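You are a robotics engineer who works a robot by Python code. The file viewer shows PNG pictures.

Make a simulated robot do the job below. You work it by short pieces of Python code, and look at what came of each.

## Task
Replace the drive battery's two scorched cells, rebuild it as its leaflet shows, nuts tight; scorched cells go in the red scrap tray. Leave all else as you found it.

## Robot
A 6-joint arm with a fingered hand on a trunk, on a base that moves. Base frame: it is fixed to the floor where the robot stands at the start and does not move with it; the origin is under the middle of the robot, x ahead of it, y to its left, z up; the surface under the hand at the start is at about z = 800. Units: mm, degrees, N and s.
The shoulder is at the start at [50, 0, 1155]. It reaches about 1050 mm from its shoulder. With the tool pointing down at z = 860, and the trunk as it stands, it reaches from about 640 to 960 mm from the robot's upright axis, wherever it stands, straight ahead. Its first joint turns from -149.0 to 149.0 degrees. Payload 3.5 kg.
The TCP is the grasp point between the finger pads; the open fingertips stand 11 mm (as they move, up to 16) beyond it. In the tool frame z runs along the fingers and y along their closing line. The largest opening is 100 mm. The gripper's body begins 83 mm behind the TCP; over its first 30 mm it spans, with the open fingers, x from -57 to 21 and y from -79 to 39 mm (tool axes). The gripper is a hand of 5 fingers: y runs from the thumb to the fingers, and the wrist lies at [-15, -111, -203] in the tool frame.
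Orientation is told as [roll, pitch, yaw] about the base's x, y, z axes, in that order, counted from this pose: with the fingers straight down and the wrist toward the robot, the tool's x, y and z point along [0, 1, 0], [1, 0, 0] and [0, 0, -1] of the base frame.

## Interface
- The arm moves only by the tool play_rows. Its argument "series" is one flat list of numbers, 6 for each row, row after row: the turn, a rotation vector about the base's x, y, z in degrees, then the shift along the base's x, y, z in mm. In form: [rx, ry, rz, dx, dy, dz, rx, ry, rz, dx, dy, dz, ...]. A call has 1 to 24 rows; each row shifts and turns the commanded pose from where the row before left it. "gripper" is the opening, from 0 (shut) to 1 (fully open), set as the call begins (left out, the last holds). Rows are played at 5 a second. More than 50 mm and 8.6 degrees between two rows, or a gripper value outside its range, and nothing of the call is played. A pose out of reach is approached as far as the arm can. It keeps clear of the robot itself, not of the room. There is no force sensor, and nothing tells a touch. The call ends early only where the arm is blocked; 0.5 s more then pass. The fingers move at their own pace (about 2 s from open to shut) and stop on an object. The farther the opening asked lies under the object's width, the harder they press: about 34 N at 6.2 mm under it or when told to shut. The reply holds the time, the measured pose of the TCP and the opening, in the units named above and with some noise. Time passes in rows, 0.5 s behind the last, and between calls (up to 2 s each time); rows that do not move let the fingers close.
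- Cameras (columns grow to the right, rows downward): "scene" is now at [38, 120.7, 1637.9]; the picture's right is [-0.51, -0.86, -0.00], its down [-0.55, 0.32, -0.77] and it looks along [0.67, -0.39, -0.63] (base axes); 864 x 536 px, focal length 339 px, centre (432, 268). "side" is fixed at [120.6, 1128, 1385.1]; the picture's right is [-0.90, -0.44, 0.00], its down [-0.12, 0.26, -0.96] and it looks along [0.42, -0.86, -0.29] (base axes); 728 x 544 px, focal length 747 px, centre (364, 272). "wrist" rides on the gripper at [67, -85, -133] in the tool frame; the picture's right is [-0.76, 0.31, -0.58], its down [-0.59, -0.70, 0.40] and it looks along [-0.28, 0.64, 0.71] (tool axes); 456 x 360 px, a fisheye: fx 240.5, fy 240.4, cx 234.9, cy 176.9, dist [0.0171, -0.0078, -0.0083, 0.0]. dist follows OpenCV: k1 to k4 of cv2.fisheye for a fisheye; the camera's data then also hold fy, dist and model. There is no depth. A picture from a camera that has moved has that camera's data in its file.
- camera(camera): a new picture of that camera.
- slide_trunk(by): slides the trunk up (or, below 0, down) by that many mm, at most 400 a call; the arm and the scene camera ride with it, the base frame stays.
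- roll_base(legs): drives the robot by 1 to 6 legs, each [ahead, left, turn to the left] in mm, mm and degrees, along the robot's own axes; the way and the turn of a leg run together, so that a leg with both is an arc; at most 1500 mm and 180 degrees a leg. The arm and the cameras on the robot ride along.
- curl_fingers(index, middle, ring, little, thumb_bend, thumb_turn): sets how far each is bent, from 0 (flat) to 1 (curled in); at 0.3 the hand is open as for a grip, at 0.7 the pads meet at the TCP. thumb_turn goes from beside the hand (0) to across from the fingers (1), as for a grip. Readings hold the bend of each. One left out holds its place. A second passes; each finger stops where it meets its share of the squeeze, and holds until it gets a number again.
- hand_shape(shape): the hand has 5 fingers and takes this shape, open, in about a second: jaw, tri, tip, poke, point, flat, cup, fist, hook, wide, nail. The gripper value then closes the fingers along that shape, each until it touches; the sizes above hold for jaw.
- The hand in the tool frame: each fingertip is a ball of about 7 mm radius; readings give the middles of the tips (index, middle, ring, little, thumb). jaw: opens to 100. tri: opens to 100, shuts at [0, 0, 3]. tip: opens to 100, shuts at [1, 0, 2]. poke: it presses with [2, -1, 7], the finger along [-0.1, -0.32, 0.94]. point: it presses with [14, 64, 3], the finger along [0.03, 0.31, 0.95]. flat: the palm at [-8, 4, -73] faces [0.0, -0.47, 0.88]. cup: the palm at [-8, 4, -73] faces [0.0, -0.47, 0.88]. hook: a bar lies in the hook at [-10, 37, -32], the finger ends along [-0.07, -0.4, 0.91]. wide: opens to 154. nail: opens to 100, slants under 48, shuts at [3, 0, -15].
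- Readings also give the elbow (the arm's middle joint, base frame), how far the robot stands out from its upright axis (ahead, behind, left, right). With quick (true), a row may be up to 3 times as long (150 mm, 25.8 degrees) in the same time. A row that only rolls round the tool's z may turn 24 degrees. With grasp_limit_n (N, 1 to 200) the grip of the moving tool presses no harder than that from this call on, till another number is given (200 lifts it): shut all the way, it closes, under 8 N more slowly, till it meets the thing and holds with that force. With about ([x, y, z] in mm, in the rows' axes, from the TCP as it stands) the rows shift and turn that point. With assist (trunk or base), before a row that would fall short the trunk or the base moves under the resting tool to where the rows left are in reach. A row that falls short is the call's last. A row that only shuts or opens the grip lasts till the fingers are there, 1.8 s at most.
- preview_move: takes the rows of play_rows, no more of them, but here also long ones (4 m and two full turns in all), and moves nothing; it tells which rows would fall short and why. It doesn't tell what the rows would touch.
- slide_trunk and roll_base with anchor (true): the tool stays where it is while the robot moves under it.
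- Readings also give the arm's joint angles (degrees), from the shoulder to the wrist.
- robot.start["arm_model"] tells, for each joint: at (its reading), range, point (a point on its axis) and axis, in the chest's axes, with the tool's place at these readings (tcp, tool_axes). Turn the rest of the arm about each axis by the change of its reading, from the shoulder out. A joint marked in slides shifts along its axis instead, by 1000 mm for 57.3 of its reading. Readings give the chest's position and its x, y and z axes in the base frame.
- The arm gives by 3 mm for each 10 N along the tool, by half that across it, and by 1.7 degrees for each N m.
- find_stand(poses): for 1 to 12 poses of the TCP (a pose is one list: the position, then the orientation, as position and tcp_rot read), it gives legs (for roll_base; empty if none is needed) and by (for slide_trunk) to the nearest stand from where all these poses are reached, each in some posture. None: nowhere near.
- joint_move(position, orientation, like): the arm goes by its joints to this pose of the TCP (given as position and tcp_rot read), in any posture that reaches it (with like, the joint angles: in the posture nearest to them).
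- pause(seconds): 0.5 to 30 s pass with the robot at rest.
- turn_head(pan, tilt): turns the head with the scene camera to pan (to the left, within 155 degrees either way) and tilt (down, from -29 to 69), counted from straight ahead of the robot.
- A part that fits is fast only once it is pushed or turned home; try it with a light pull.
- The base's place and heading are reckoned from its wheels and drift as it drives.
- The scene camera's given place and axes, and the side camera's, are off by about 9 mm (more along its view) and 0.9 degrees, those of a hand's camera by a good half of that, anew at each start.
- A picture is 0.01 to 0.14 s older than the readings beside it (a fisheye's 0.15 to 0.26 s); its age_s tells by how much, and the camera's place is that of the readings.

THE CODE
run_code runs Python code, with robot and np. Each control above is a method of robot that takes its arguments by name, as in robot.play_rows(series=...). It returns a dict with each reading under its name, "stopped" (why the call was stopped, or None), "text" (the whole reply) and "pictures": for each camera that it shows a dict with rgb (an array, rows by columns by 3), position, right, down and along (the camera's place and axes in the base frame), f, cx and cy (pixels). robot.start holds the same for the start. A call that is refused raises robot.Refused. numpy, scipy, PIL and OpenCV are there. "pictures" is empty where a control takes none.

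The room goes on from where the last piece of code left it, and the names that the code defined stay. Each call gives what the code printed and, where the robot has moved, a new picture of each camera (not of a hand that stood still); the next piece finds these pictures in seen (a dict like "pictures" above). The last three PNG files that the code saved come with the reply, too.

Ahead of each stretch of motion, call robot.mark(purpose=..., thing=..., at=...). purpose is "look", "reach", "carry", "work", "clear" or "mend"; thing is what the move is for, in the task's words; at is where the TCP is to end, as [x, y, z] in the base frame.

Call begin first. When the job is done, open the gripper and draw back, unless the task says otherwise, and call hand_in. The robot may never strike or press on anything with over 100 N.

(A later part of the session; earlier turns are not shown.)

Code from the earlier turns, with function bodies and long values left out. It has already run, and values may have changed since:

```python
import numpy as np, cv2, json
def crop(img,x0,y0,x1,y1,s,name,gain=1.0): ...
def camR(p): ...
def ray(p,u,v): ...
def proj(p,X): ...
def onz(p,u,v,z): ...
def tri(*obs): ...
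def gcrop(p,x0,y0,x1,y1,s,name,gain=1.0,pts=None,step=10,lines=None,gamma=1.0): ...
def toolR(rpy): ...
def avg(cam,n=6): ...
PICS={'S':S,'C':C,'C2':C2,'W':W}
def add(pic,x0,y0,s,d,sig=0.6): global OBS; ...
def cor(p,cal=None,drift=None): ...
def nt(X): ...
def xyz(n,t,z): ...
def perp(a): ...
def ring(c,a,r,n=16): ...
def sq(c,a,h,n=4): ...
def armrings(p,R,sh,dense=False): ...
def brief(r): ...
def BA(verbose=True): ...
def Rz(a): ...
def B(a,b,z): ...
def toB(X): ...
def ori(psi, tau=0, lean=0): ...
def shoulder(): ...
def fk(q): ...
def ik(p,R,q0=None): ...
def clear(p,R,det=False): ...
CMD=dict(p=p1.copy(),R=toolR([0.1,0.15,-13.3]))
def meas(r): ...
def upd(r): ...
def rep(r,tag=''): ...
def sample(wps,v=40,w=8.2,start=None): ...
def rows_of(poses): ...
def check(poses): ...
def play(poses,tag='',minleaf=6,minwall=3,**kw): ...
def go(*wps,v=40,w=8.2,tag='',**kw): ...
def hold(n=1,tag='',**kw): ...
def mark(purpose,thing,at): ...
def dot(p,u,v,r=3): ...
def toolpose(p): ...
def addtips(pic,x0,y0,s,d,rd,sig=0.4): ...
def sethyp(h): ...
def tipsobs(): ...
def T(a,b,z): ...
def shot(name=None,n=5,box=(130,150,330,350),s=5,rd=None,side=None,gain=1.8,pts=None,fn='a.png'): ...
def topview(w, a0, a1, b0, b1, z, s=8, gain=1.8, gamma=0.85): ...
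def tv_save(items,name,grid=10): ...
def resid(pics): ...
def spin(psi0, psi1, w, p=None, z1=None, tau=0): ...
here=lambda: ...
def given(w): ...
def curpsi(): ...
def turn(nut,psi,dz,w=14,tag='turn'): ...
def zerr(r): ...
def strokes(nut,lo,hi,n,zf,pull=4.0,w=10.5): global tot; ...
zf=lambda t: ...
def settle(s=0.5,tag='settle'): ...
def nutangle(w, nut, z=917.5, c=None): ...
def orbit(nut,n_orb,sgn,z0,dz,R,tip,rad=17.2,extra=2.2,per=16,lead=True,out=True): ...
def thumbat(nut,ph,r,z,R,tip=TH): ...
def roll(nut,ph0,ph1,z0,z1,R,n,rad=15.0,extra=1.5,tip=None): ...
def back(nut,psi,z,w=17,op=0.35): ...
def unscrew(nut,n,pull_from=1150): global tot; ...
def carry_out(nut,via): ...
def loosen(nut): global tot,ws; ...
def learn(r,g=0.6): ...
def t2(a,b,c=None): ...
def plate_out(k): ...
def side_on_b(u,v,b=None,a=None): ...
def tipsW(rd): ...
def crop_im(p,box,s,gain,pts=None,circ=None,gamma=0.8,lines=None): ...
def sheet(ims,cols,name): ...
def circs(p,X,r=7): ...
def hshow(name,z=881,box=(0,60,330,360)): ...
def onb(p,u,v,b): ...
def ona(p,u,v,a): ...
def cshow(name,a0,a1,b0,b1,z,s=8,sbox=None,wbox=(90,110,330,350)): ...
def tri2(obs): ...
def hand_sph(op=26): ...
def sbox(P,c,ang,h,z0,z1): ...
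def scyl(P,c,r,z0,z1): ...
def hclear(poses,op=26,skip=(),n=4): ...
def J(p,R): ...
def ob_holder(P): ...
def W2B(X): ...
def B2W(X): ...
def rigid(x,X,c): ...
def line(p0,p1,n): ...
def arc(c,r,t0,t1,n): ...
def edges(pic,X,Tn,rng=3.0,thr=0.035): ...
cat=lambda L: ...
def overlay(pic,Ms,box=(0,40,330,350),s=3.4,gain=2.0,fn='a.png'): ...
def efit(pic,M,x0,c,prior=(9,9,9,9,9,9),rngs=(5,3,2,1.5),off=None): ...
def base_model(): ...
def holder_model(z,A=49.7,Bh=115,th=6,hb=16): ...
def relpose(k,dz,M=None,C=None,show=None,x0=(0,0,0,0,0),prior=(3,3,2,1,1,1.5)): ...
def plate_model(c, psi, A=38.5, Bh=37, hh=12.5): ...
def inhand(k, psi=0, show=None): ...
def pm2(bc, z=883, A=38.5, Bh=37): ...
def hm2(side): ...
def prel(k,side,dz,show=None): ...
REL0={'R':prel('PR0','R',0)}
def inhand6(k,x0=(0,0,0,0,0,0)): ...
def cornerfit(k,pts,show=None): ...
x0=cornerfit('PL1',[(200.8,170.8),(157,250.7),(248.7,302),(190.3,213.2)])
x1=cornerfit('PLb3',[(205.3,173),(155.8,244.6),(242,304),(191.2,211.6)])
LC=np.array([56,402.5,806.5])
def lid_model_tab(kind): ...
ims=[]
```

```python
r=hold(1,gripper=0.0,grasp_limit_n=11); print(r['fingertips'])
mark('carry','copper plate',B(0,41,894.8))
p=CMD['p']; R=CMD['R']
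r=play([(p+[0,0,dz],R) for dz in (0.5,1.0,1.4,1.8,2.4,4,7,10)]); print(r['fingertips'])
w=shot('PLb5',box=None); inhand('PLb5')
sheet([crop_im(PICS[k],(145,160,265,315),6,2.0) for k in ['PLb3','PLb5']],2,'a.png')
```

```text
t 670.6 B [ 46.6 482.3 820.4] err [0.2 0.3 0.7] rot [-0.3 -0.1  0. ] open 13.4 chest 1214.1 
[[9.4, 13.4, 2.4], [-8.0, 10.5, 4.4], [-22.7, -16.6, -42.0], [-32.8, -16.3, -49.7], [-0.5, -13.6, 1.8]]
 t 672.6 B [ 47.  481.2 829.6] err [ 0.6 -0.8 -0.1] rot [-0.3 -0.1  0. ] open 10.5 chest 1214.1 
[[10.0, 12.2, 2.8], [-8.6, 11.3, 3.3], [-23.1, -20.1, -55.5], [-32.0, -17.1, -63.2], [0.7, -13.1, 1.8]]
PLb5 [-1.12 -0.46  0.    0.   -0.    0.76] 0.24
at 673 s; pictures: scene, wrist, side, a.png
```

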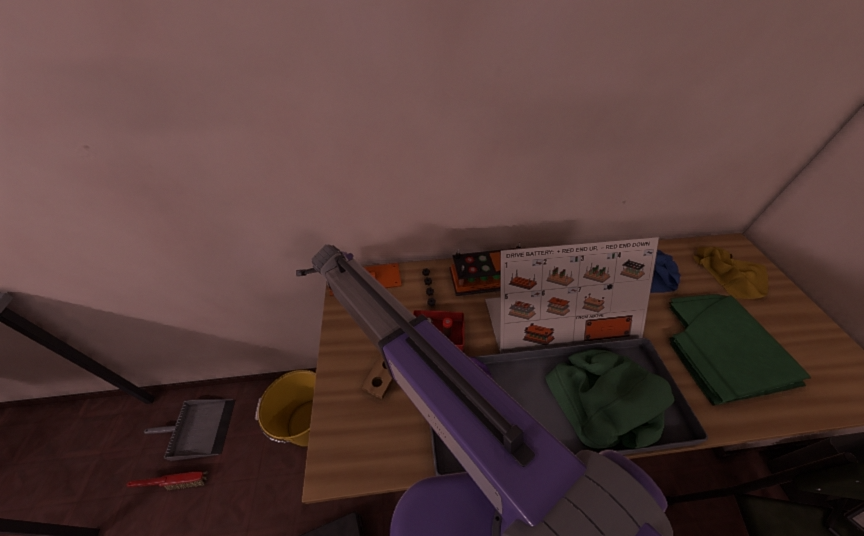

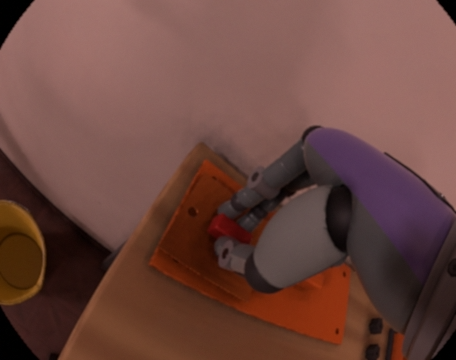

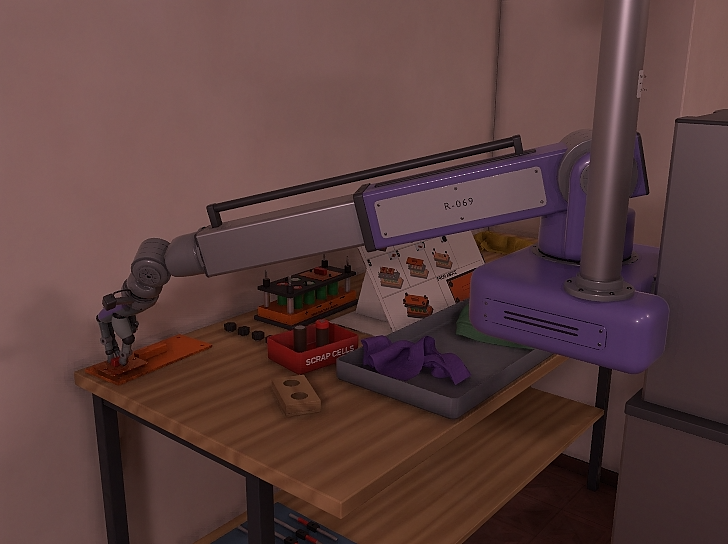

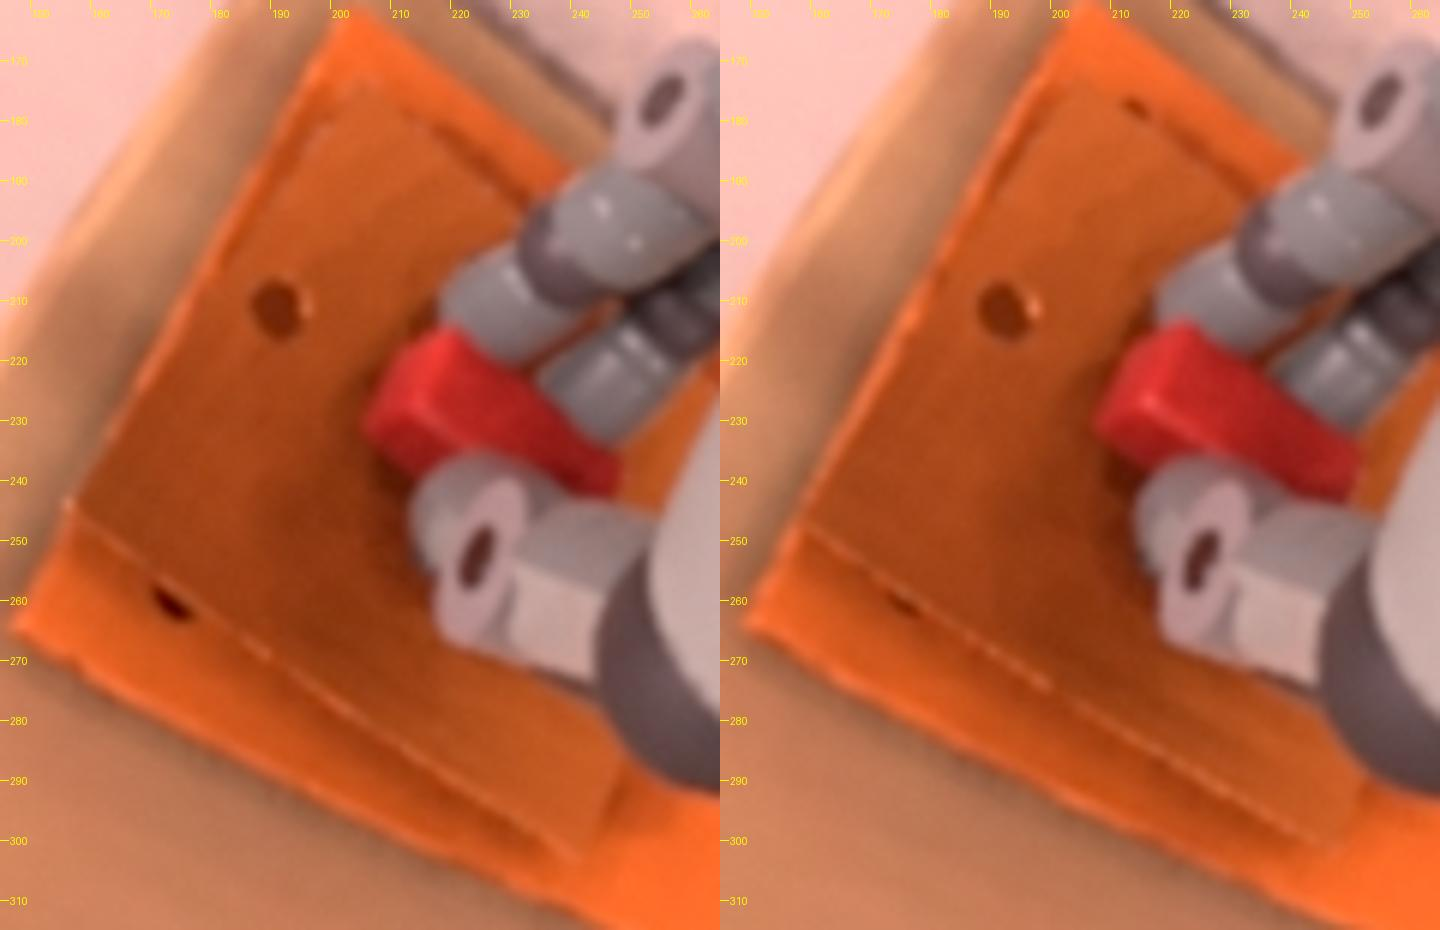

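```python
x1=cornerfit('PLb5',[(204.6,172),(158,246.8),(247,302.5),(192.3,211.8)]); print((x1-x0).round(2))
p=toB(CMD['p']); Rr=ori(-88.3)
wp=[(B(p[0],p[1],850),ori(0),14),(B(p[0]-2,p[1]-6,885),ori(-1),30),(T(38,400,930),ori(-17)),(T(4,100,953),ori(-82)),(T(0.3,44,942),Rr,30),(T(0.3,41.5,915),Rr,16),(T(0.3,41.5,904),Rr,7)]
ps=sample(wp,w=10); print(check(ps))
r=play(ps+[ps[-1]],quick=True); print(r['fingertips'])
w=shot('PLc',box=None); x,im=inhand('PLc')
sheet([crop_im(PICS[k],(90,100,290,350),3.2,2.0) for k in ['PL0','PL1','PLc']],3,'a.png')
```

```text
PLb5 [-2.19 -0.59 -3.17  2.84  0.41 -2.74] 0.84
[-1.56 -1.35 -1.75 -0.02  0.59 -2.87]
{'n': 19, 'leaf': 77, 'wall': 36, 'table': 59, 'ext': (10.5, 14.6), 'q4': 37, 'q5': (-86, -45), 'q6': 96}
 t 676.8 B [  2.1  40.2 905.1] err [ 1.8 -1.3  1.1] rot [-0.4  0.4  0. ] open 12.4 chest 1215.3 
[[7.3, 11.6, 3.5], [-8.6, 11.0, 2.8], [-23.1, -20.1, -55.5], [-32.0, -17.1, -63.2], [0.7, -13.1, 1.8]]
PLc [-1.27 -1.1  -0.   -0.    0.   -2.69] 0.24
at 677 s; pictures: scene, wrist, side, a.png
```

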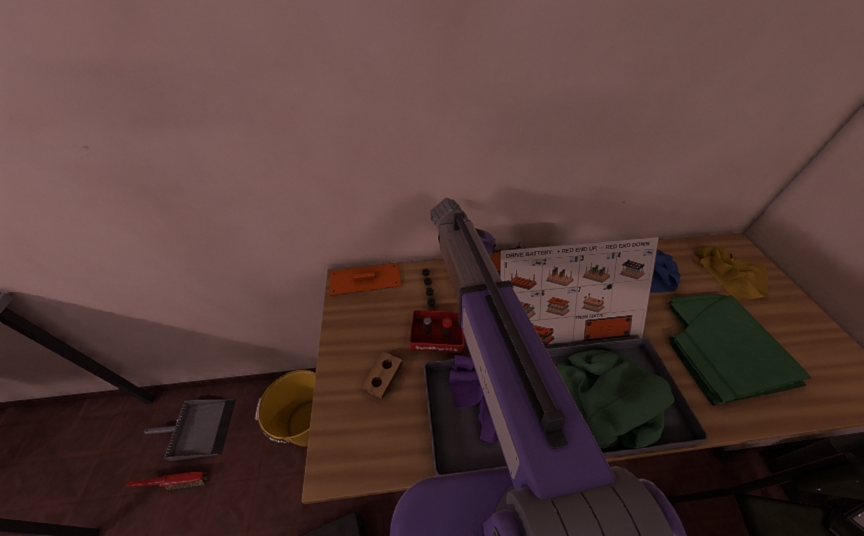

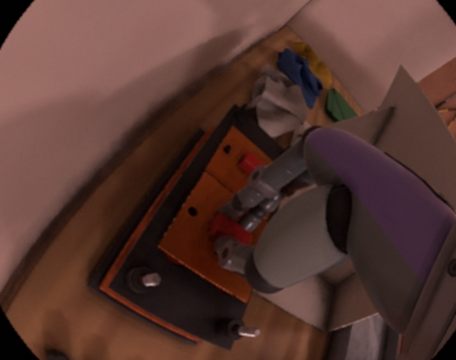

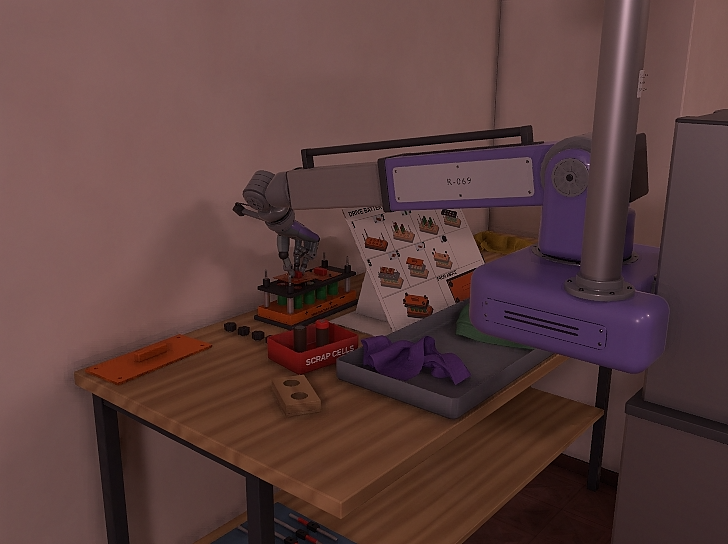

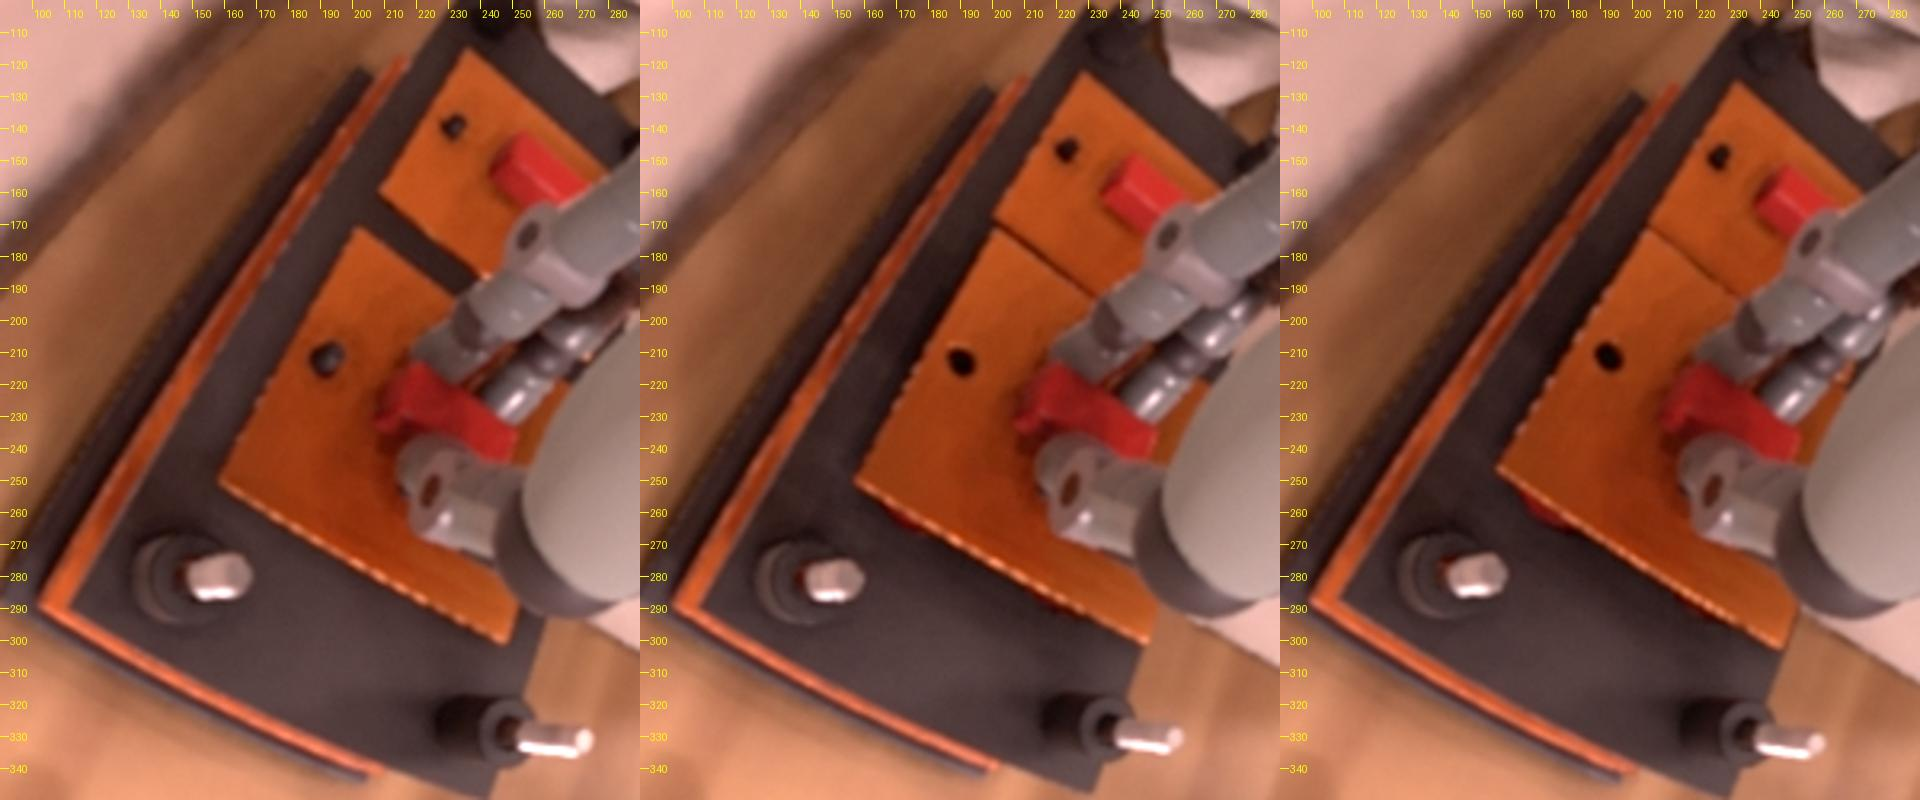

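```python
def hm2(side):
    z=880
    if side=='R':
        L=[line((50,40,z),(50,-112,z),50),line((48,-115,z),(43,-115,z),3),line((14,-115,z),(0,-115,z),6),line((-50,40,z),(-50,5,z),14)]
        for a,b in [(21,21),(-21,21),(21,63)]: L.append(arc((a,b,z),12.8,0,345,24))
    else:
        L=[line((50,112,z),(50,-112,z),60),line((47,115,z),(-47,115,z),30),line((-50,88,z),(-50,78,z),6),line((20,-115,z),(-20,-115,z),8),line((-50,113,z),(-50,109,z),2)]
    return cat(L)
def pm2(bc,z=883,A=38.5,Bh=37):
    L=[line((A,bc+34,z),(A,bc-34,z),26),line((36,bc+Bh,z),(-36,bc+Bh,z),26),line((36,bc-Bh,z),(14,bc-Bh,z),10),line((-A,bc+35,z),(-A,bc+24,z),4),arc((29.7,bc,z),3.2,0,340,12)]
    return cat(L)
REL0['L']=prel('PL0','L',0,'b.png'); print((prel('PL1','L',10)-REL0['L']).round(2)); print((prel('PLc','L',10,'a.png')-REL0['L']).round(2))
```

```text
PL0 rel [-0.42 -0.1  -1.42  0.64  0.09  0.41] holder [-1.8  0.3 -0.3  0.1  0.  -0.1] 0.11 0.15
PL1 rel [-0.46 -1.46  9.31 -0.18 -0.08  0.45] holder [-1.4 -0.3 -2.1  0.1 -0.  -0. ] 0.1 0.1
[-0.04 -1.36 10.72 -0.83 -0.17  0.04]
PLc rel [ 0.82 -0.37 11.22  1.63  0.42 -0.85] holder [-0.7 -1.2 -2.8  0.  -0.  -0.4] 0.17 0.14
[ 1.24 -0.27 12.64  0.99  0.33 -1.26]
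at 677 s; pictures: b.png, a.png
```

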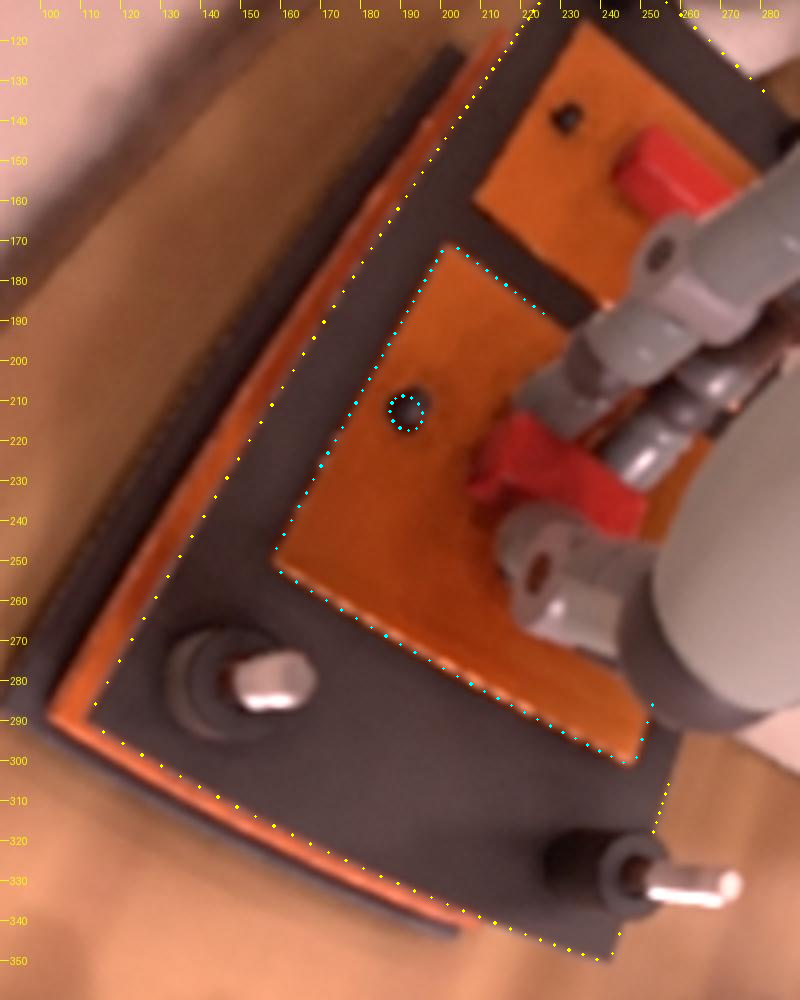

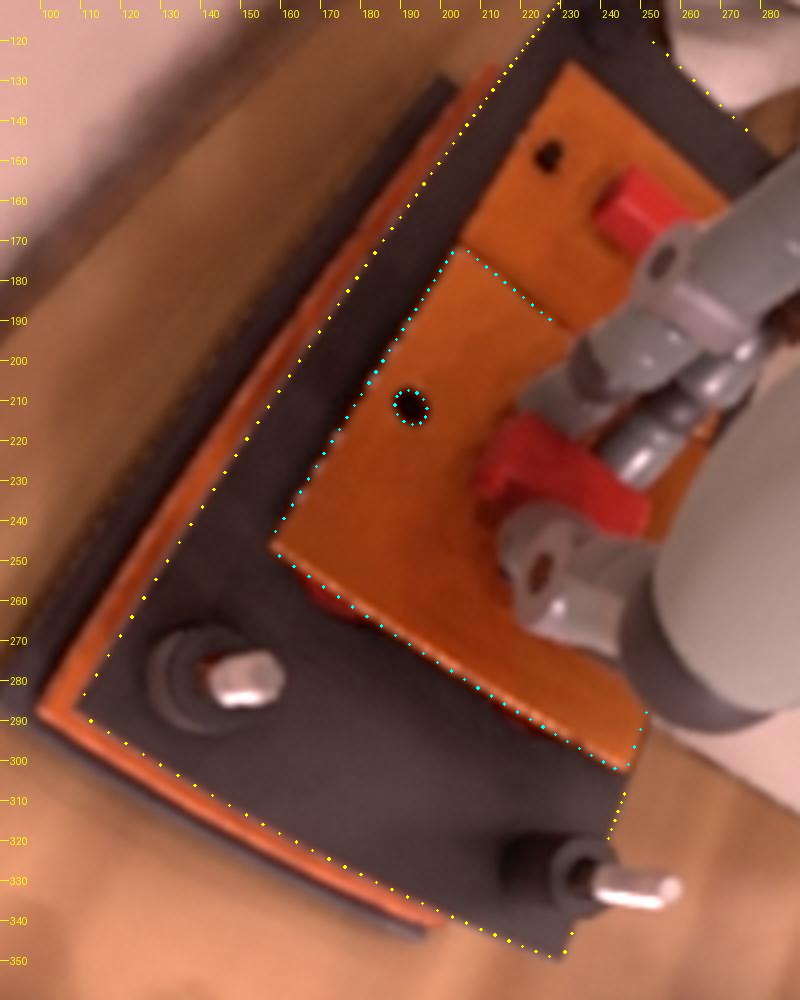

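```python
p=toB(CMD['p'])
r=go((B(p[0]-1.2,p[1]+0.4,p[2]-5),ori(-87.4),2))
w=shot('PLd',box=None); print((prel('PLd','L',7,'a.png')-REL0['L']).round(2))
```

```text
t 678.1 B [ -0.9  43.  900.2] err [0.  1.1 1.2] rot [-0.5  0.5 -0.3] open 12.4 chest 1215.3 
PLd rel [-0.19  0.48  6.64  1.43  0.7  -0.26] holder [-2.4  1.1 -1.6 -0.1 -0.1 -0.4] 0.11 0.13
[ 0.22  0.58  8.06  0.79  0.61 -0.67]
at 678 s; pictures: scene, wrist, side, a.png
```

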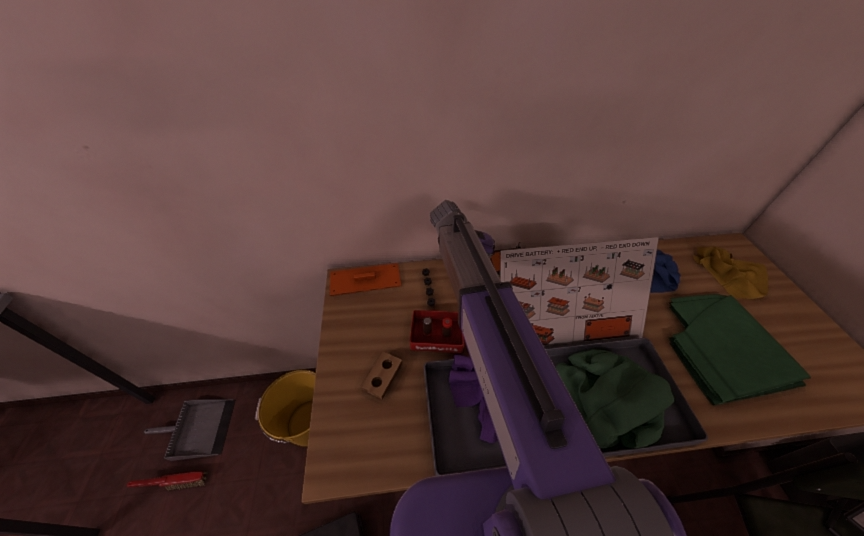

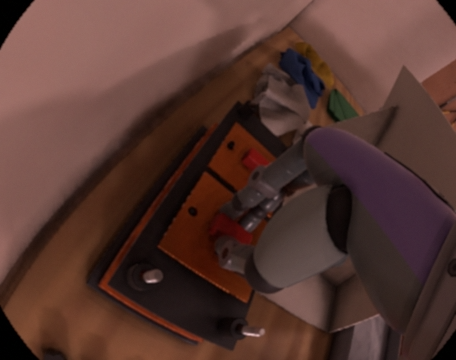

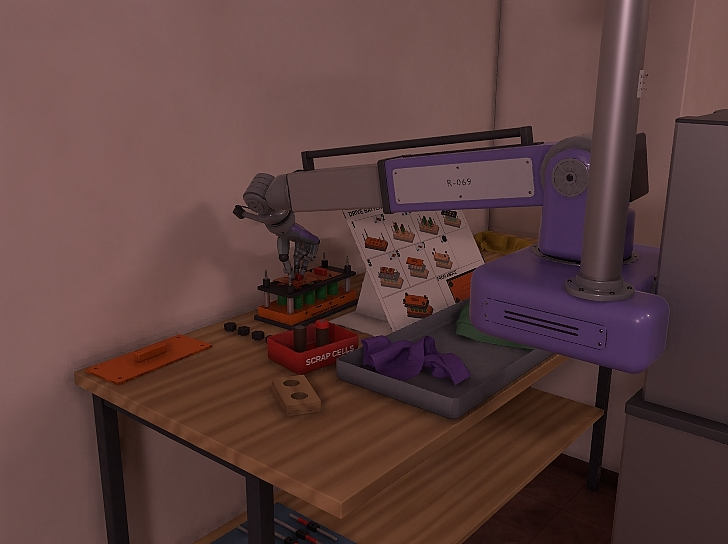

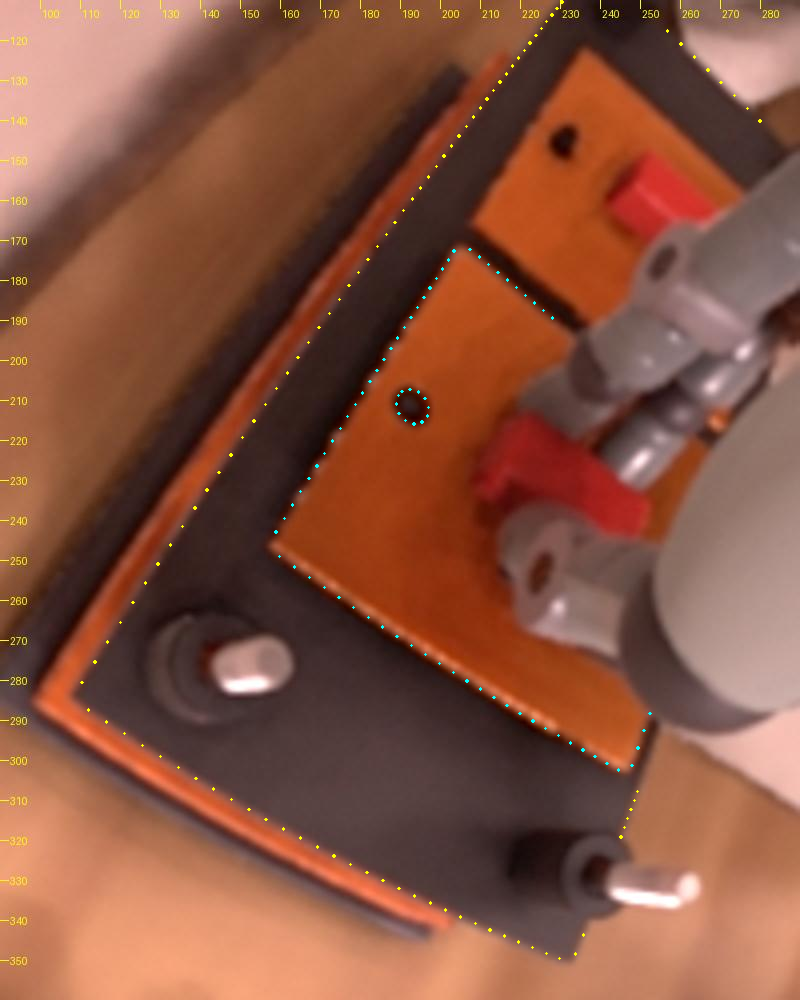

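```python
p=toB(CMD['p'])
r=go((B(p[0],p[1]-0.4,p[2]-2),ori(-87.2),2),(B(p[0],p[1]-0.4,p[2]-7.0),ori(-87.2),2))
w=shot('PLe',box=None); print((prel('PLe','L',1,'a.png')-REL0['L']).round(2)); print(r['fingertips'])
```

```text
t 679.3 B [  1.2  41.  895. ] err [ 2.1 -0.5  3. ] rot [-0.6  0.1  0. ] open 9.3 chest 1215.4 
PLe rel [ 0.07  0.31 -0.19  0.97  0.64  0.15] holder [-0.9 -1.  -0.7  0.  -0.  -0.4] 0.13 0.13
[ 0.49  0.41  1.23  0.33  0.56 -0.26]
[[7.6, 10.3, 3.6], [-8.5, 11.0, 4.1], [-23.1, -20.1, -55.5], [-32.0, -17.1, -63.2], [0.2, -12.5, 3.6]]
at 679 s; pictures: scene, wrist, side, a.png
```

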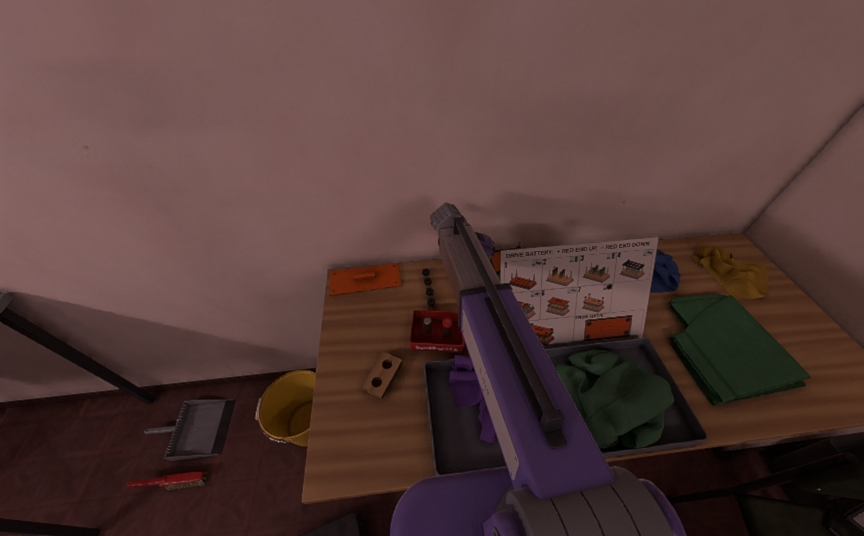

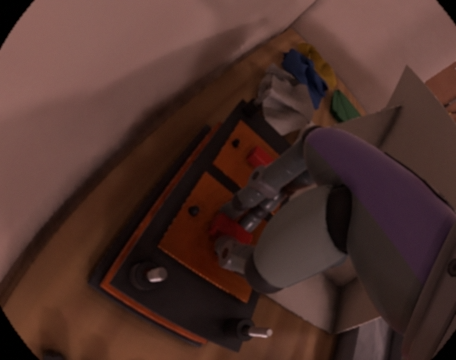

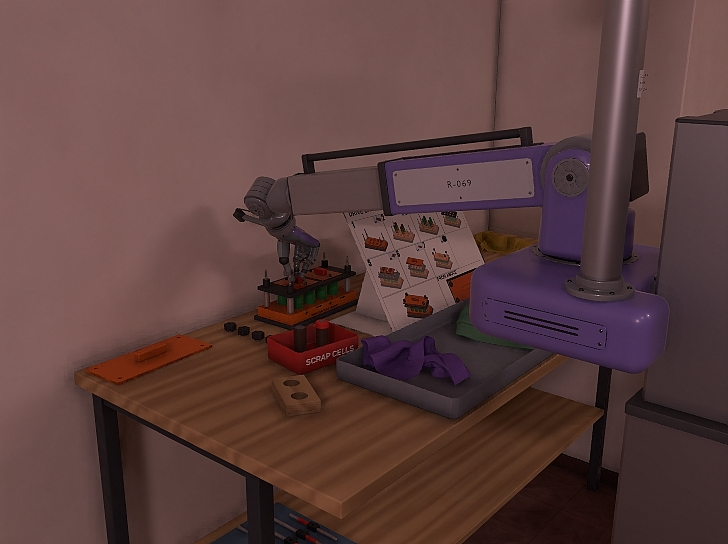

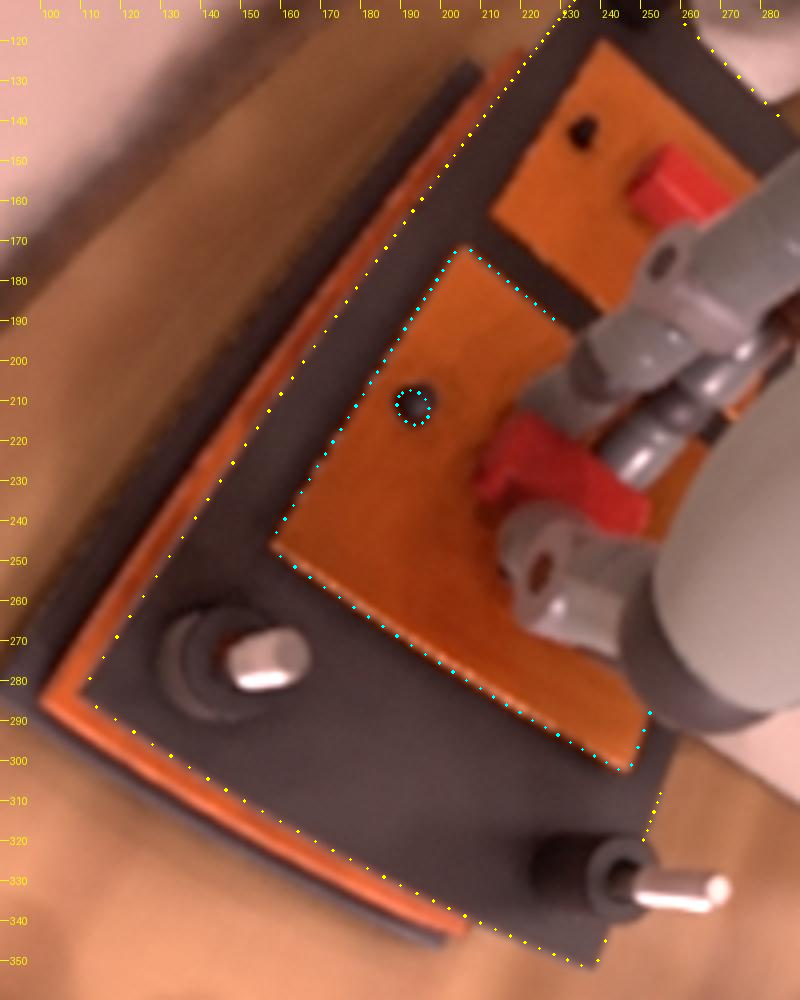

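```python
mark('clear','copper plate',B(0,42,935))
r=play([(CMD['p']+[0,0,dz],CMD['R']) for dz in (0,0.6,1.2,1.2)],gripper=0.28)
w=shot('PLf',box=None); print((prel('PLf','L',0,'a.png')-REL0['L']).round(2)); print(r['fingertips'])
sheet([crop_im(PICS[k],(0,20,400,360),1.8,1.8) for k in ['LID0','LID1','LID2','LID3','LID4','W32']],3,'b.png')
for k in ['LID0','LID1','LID2','LID3','LID4','W32']:
    rd=PICS[k]['rd']; print(k,toB(meas(rd)[0]).round(1),rd['tcp_rot'],rd['opening'],rd['fingertips'][:2],rd['fingertips'][4])
```

```text
t 681.6 B [ -0.7  40.4 894.2] err [ 0.2 -1.1  1. ] rot [-0.5  0.1  0. ] open 25.6 chest 1215.3 
PLf rel [ 0.19 -1.17 -1.31  0.41 -0.11  0.13] holder [-2.3 -1.8 -1.2  0.1 -0.  -0.4] 0.11 0.13
[ 0.61 -1.07  0.11 -0.23 -0.2  -0.28]
[[9.4, 21.7, 4.4], [-9.4, 20.9, 3.8], [-23.1, -16.9, -42.6], [-31.9, -15.6, -51.3], [-0.2, -22.0, 3.2]]
LID0 [ -0.5  -0.5 914.5] [-0.1, 1.8, -11.0] 15.4 [[7.7, 12.9, 3.5], [-8.9, 12.8, 2.8]] [-0.5, -12.7, 2.2]
LID1 [  1.1   0.  921.9] [-0.1, 1.9, -11.0] 13.7 [[7.7, 12.9, 3.5], [-10.2, 12.9, 3.1]] [-0.5, -12.7, 2.2]
LID2 [  0.4  -1.  923.9] [4.6, 2.1, -10.6] 11.5 [[6.5, 12.1, 3.6], [-9.2, 12.0, 3.9]] [-1.4, -13.0, 2.1]
LID3 [ 54.7 406.3 828.1] [3.8, 2.1, -10.9] 10.8 [[6.5, 12.1, 3.6], [-6.4, 11.5, 3.0]] [-1.4, -13.0, 2.1]
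LID4 [ 56.1 403.  819.7] [3.6, 1.4, -11.0] 39.3 [[9.1, 25.5, 2.6], [-8.7, 28.1, 4.3]] [-0.7, -26.8, 3.1]
W32 [ -0.7  39.  948.7] [0.0, 0.1, -100.9] 38.9 [[9.1, 25.5, 2.6], [-8.9, 25.0, 3.0]] [-0.7, -26.8, 3.1]
at 682 s; pictures: scene, wrist, side, a.png
```

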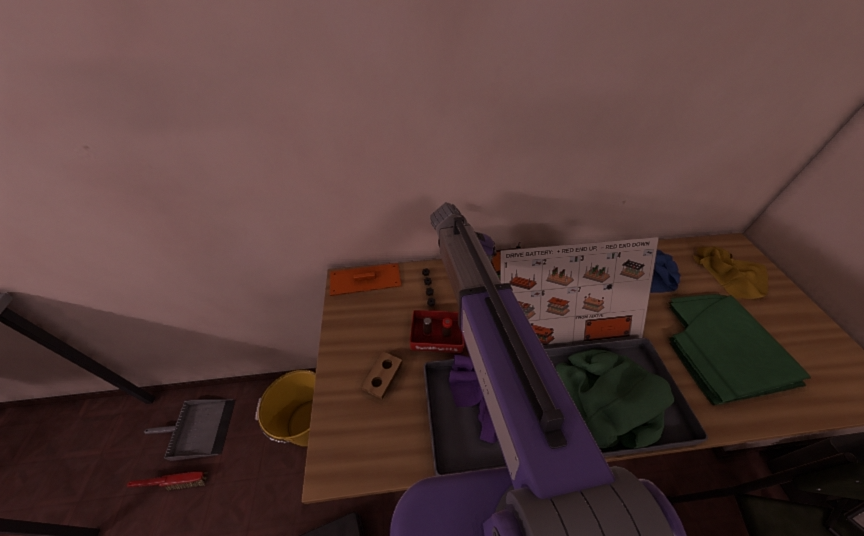

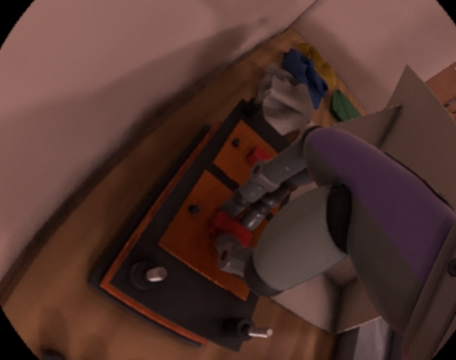

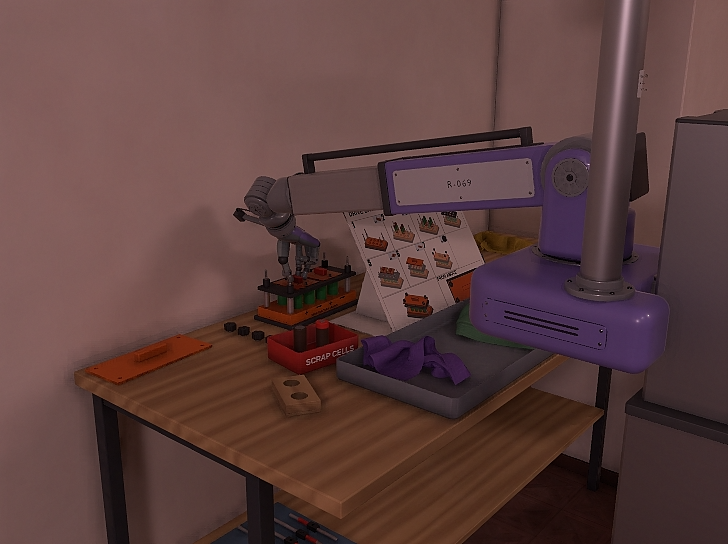

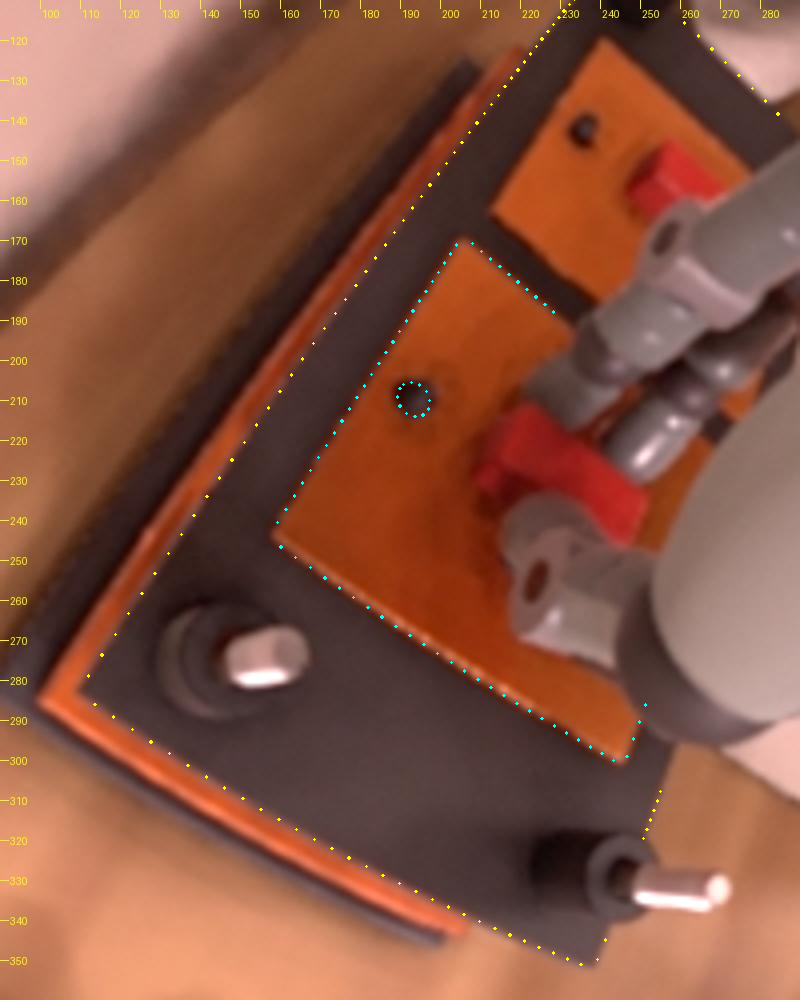

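```python
sheet([crop_im(PICS[k],(0,20,400,360),1.7,1.8) for k in ['LID0','LID1','LID2','LID4']],2,'b.png')
for tau,lean in [(2,0),(0,0),(4,0),(2,-3)]:
    print(tau,lean,[clear(B(0,0,z),ori(0,tau,lean)) for z in (913,940)])
```

```text
2 0 [{'leaf': 17, 'wall': 69, 'table': 137, 'ext': np.float64(7.6), 'q4': 10, 'q5': -47, 'q6': -18}, {'leaf': 29, 'wall': 69, 'table': 164, 'ext': np.float64(7.3), 'q4': 10, 'q5': -50, 'q6': -18}]
0 0 [{'leaf': 10, 'wall': 72, 'table': 135, 'ext': np.float64(7.2), 'q4': 12, 'q5': -45, 'q6': -19}, {'leaf': 23, 'wall': 72, 'table': 162, 'ext': np.float64(7.0), 'q4': 11, 'q5': -47, 'q6': -18}]
4 0 [{'leaf': 24, 'wall': 67, 'table': 138, 'ext': np.float64(7.9), 'q4': 9, 'q5': -49, 'q6': -17}, {'leaf': 35, 'wall': 67, 'table': 165, 'ext': np.float64(7.7), 'q4': 9, 'q5': -52, 'q6': -17}]
2 -3 [{'leaf': 17, 'wall': 69, 'table': 137, 'ext': np.float64(7.7), 'q4': 14, 'q5': -48, 'q6': -20}, {'leaf': 29, 'wall': 69, 'table': 164, 'ext': np.float64(7.5), 'q4': 14, 'q5': -51, 'q6': -19}]
at 682 s; pictures: b.png
```

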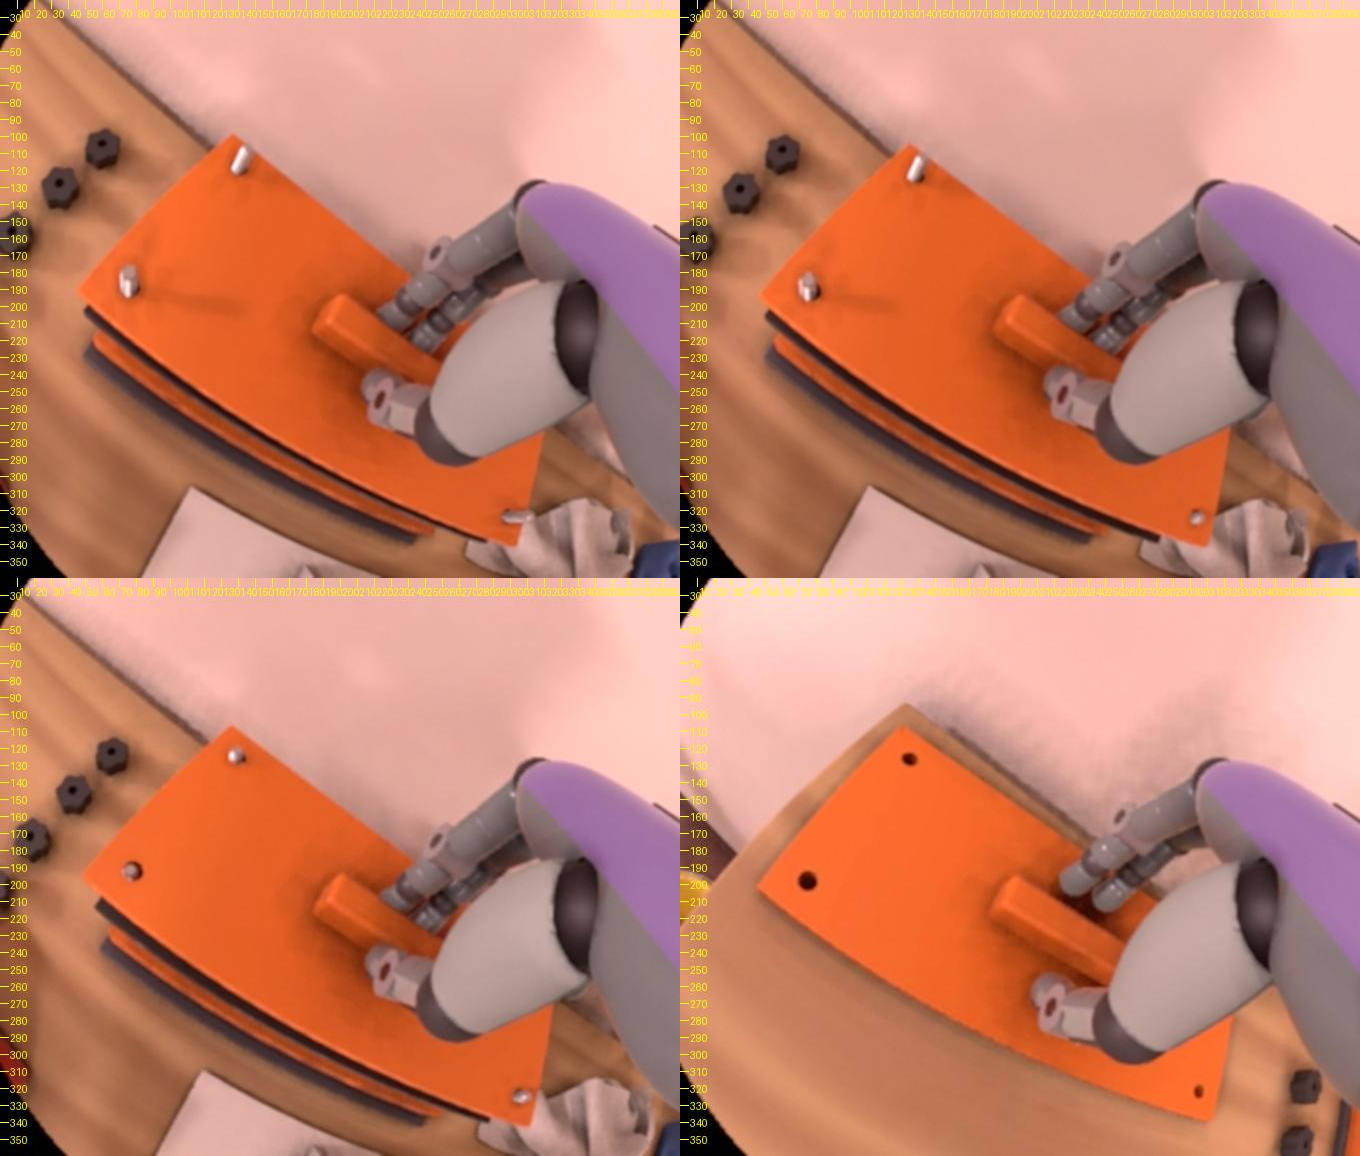

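```python
a,b=55.8,403.5; p=toB(CMD['p'])
mark('reach','lid',B(a,b,820))
RL=ori(1.1,2)
wp=[(B(p[0],p[1],912),ori(-87.2),10),(B(p[0],p[1]+5,942),ori(-87),26),(T(5,100,953),ori(-78)),(T(a-10,b-55,922),ori(-12,2)),(T(a,b,875),RL),(T(a,b,840),RL,22)]
ps=sample(wp,w=11); print(check(ps),hclear(ps,28))
r=play(ps+[ps[-1]],quick=True); learn(r)
def lid_model(c,yaw=0):
    z=0
    L=[line((47,115,z),(-47,115,z),26),line((50,112,z),(50,8,z),34),line((-50,112,z-5),(-50,-112,z-5),60),line((-47,-115,z),(-12,-115,z),10),
       arc((36,100,z),3.6,0,330,10),arc((-36,100,z),3.6,0,330,10),arc((-36,-100,z),3.6,0,330,8)]
    X,Tn=cat(L); return X@Rz(yaw).T+c,Tn@Rz(yaw).T
w=shot('LIDa',box=None)
for k in ['LID4','LIDa']:
    M=lid_model(LC,1.1); x,res=efit(PICS[k],M,[0]*6,LC,prior=(4,4,5,.4,.4,1),rngs=(5,3,2,1.5))
    t=toB(meas(PICS[k]['rd'])[0]); print(k,x.round(2),np.nanmedian(np.abs(res)).round(2),'TCP rel lid',(t-LC-x[:3]).round(1))
overlay(PICS[k],[(rigid(x,M[0],LC),(0,255,255))],box=(20,60,360,360),s=3,fn='a.png')
c=np.array([0,0,901.3]); M=lid_model(c); x,res=efit(PICS['LID0'],M,[0]*6,c,prior=(4,4,5,.4,.4,1),rngs=(5,3,2,1.5)); print(x.round(2),(toB(meas(PICS['LID0']['rd'])[0])-c-x[:3]).round(1))
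```

```text
{'n': 16, 'leaf': 78, 'wall': 25, 'table': 64, 'ext': (10.1, 13.5), 'q4': 37, 'q5': (-85, -44), 'q6': 95} [(8.5, 'lid', 21), (9.1, 'cB2', 0), (9.2, 'cF1', 21), (10.0, 'cF2', 0)]
 t 685.5 B [ 55.9 402.9 840.2] err [ 0.1 -0.6  0.2] rot [-0.3  0.2  0. ] open 28.4 chest 1214.9 
LID4 [-0.46  0.67  0.15 -0.23 -0.01  0.03] 0.14 TCP rel lid [ 0.6 -0.1 13.1]
LIDa [-1.85  1.24 -0.44 -0.16  0.18  0.22] 0.13 TCP rel lid [ 1.7 -0.9 34.1]
[-1.38 -1.17  0.48  0.02 -0.01 -0.41] [ 0.9  0.7 12.7]
at 686 s; pictures: scene, wrist, side, a.png
```

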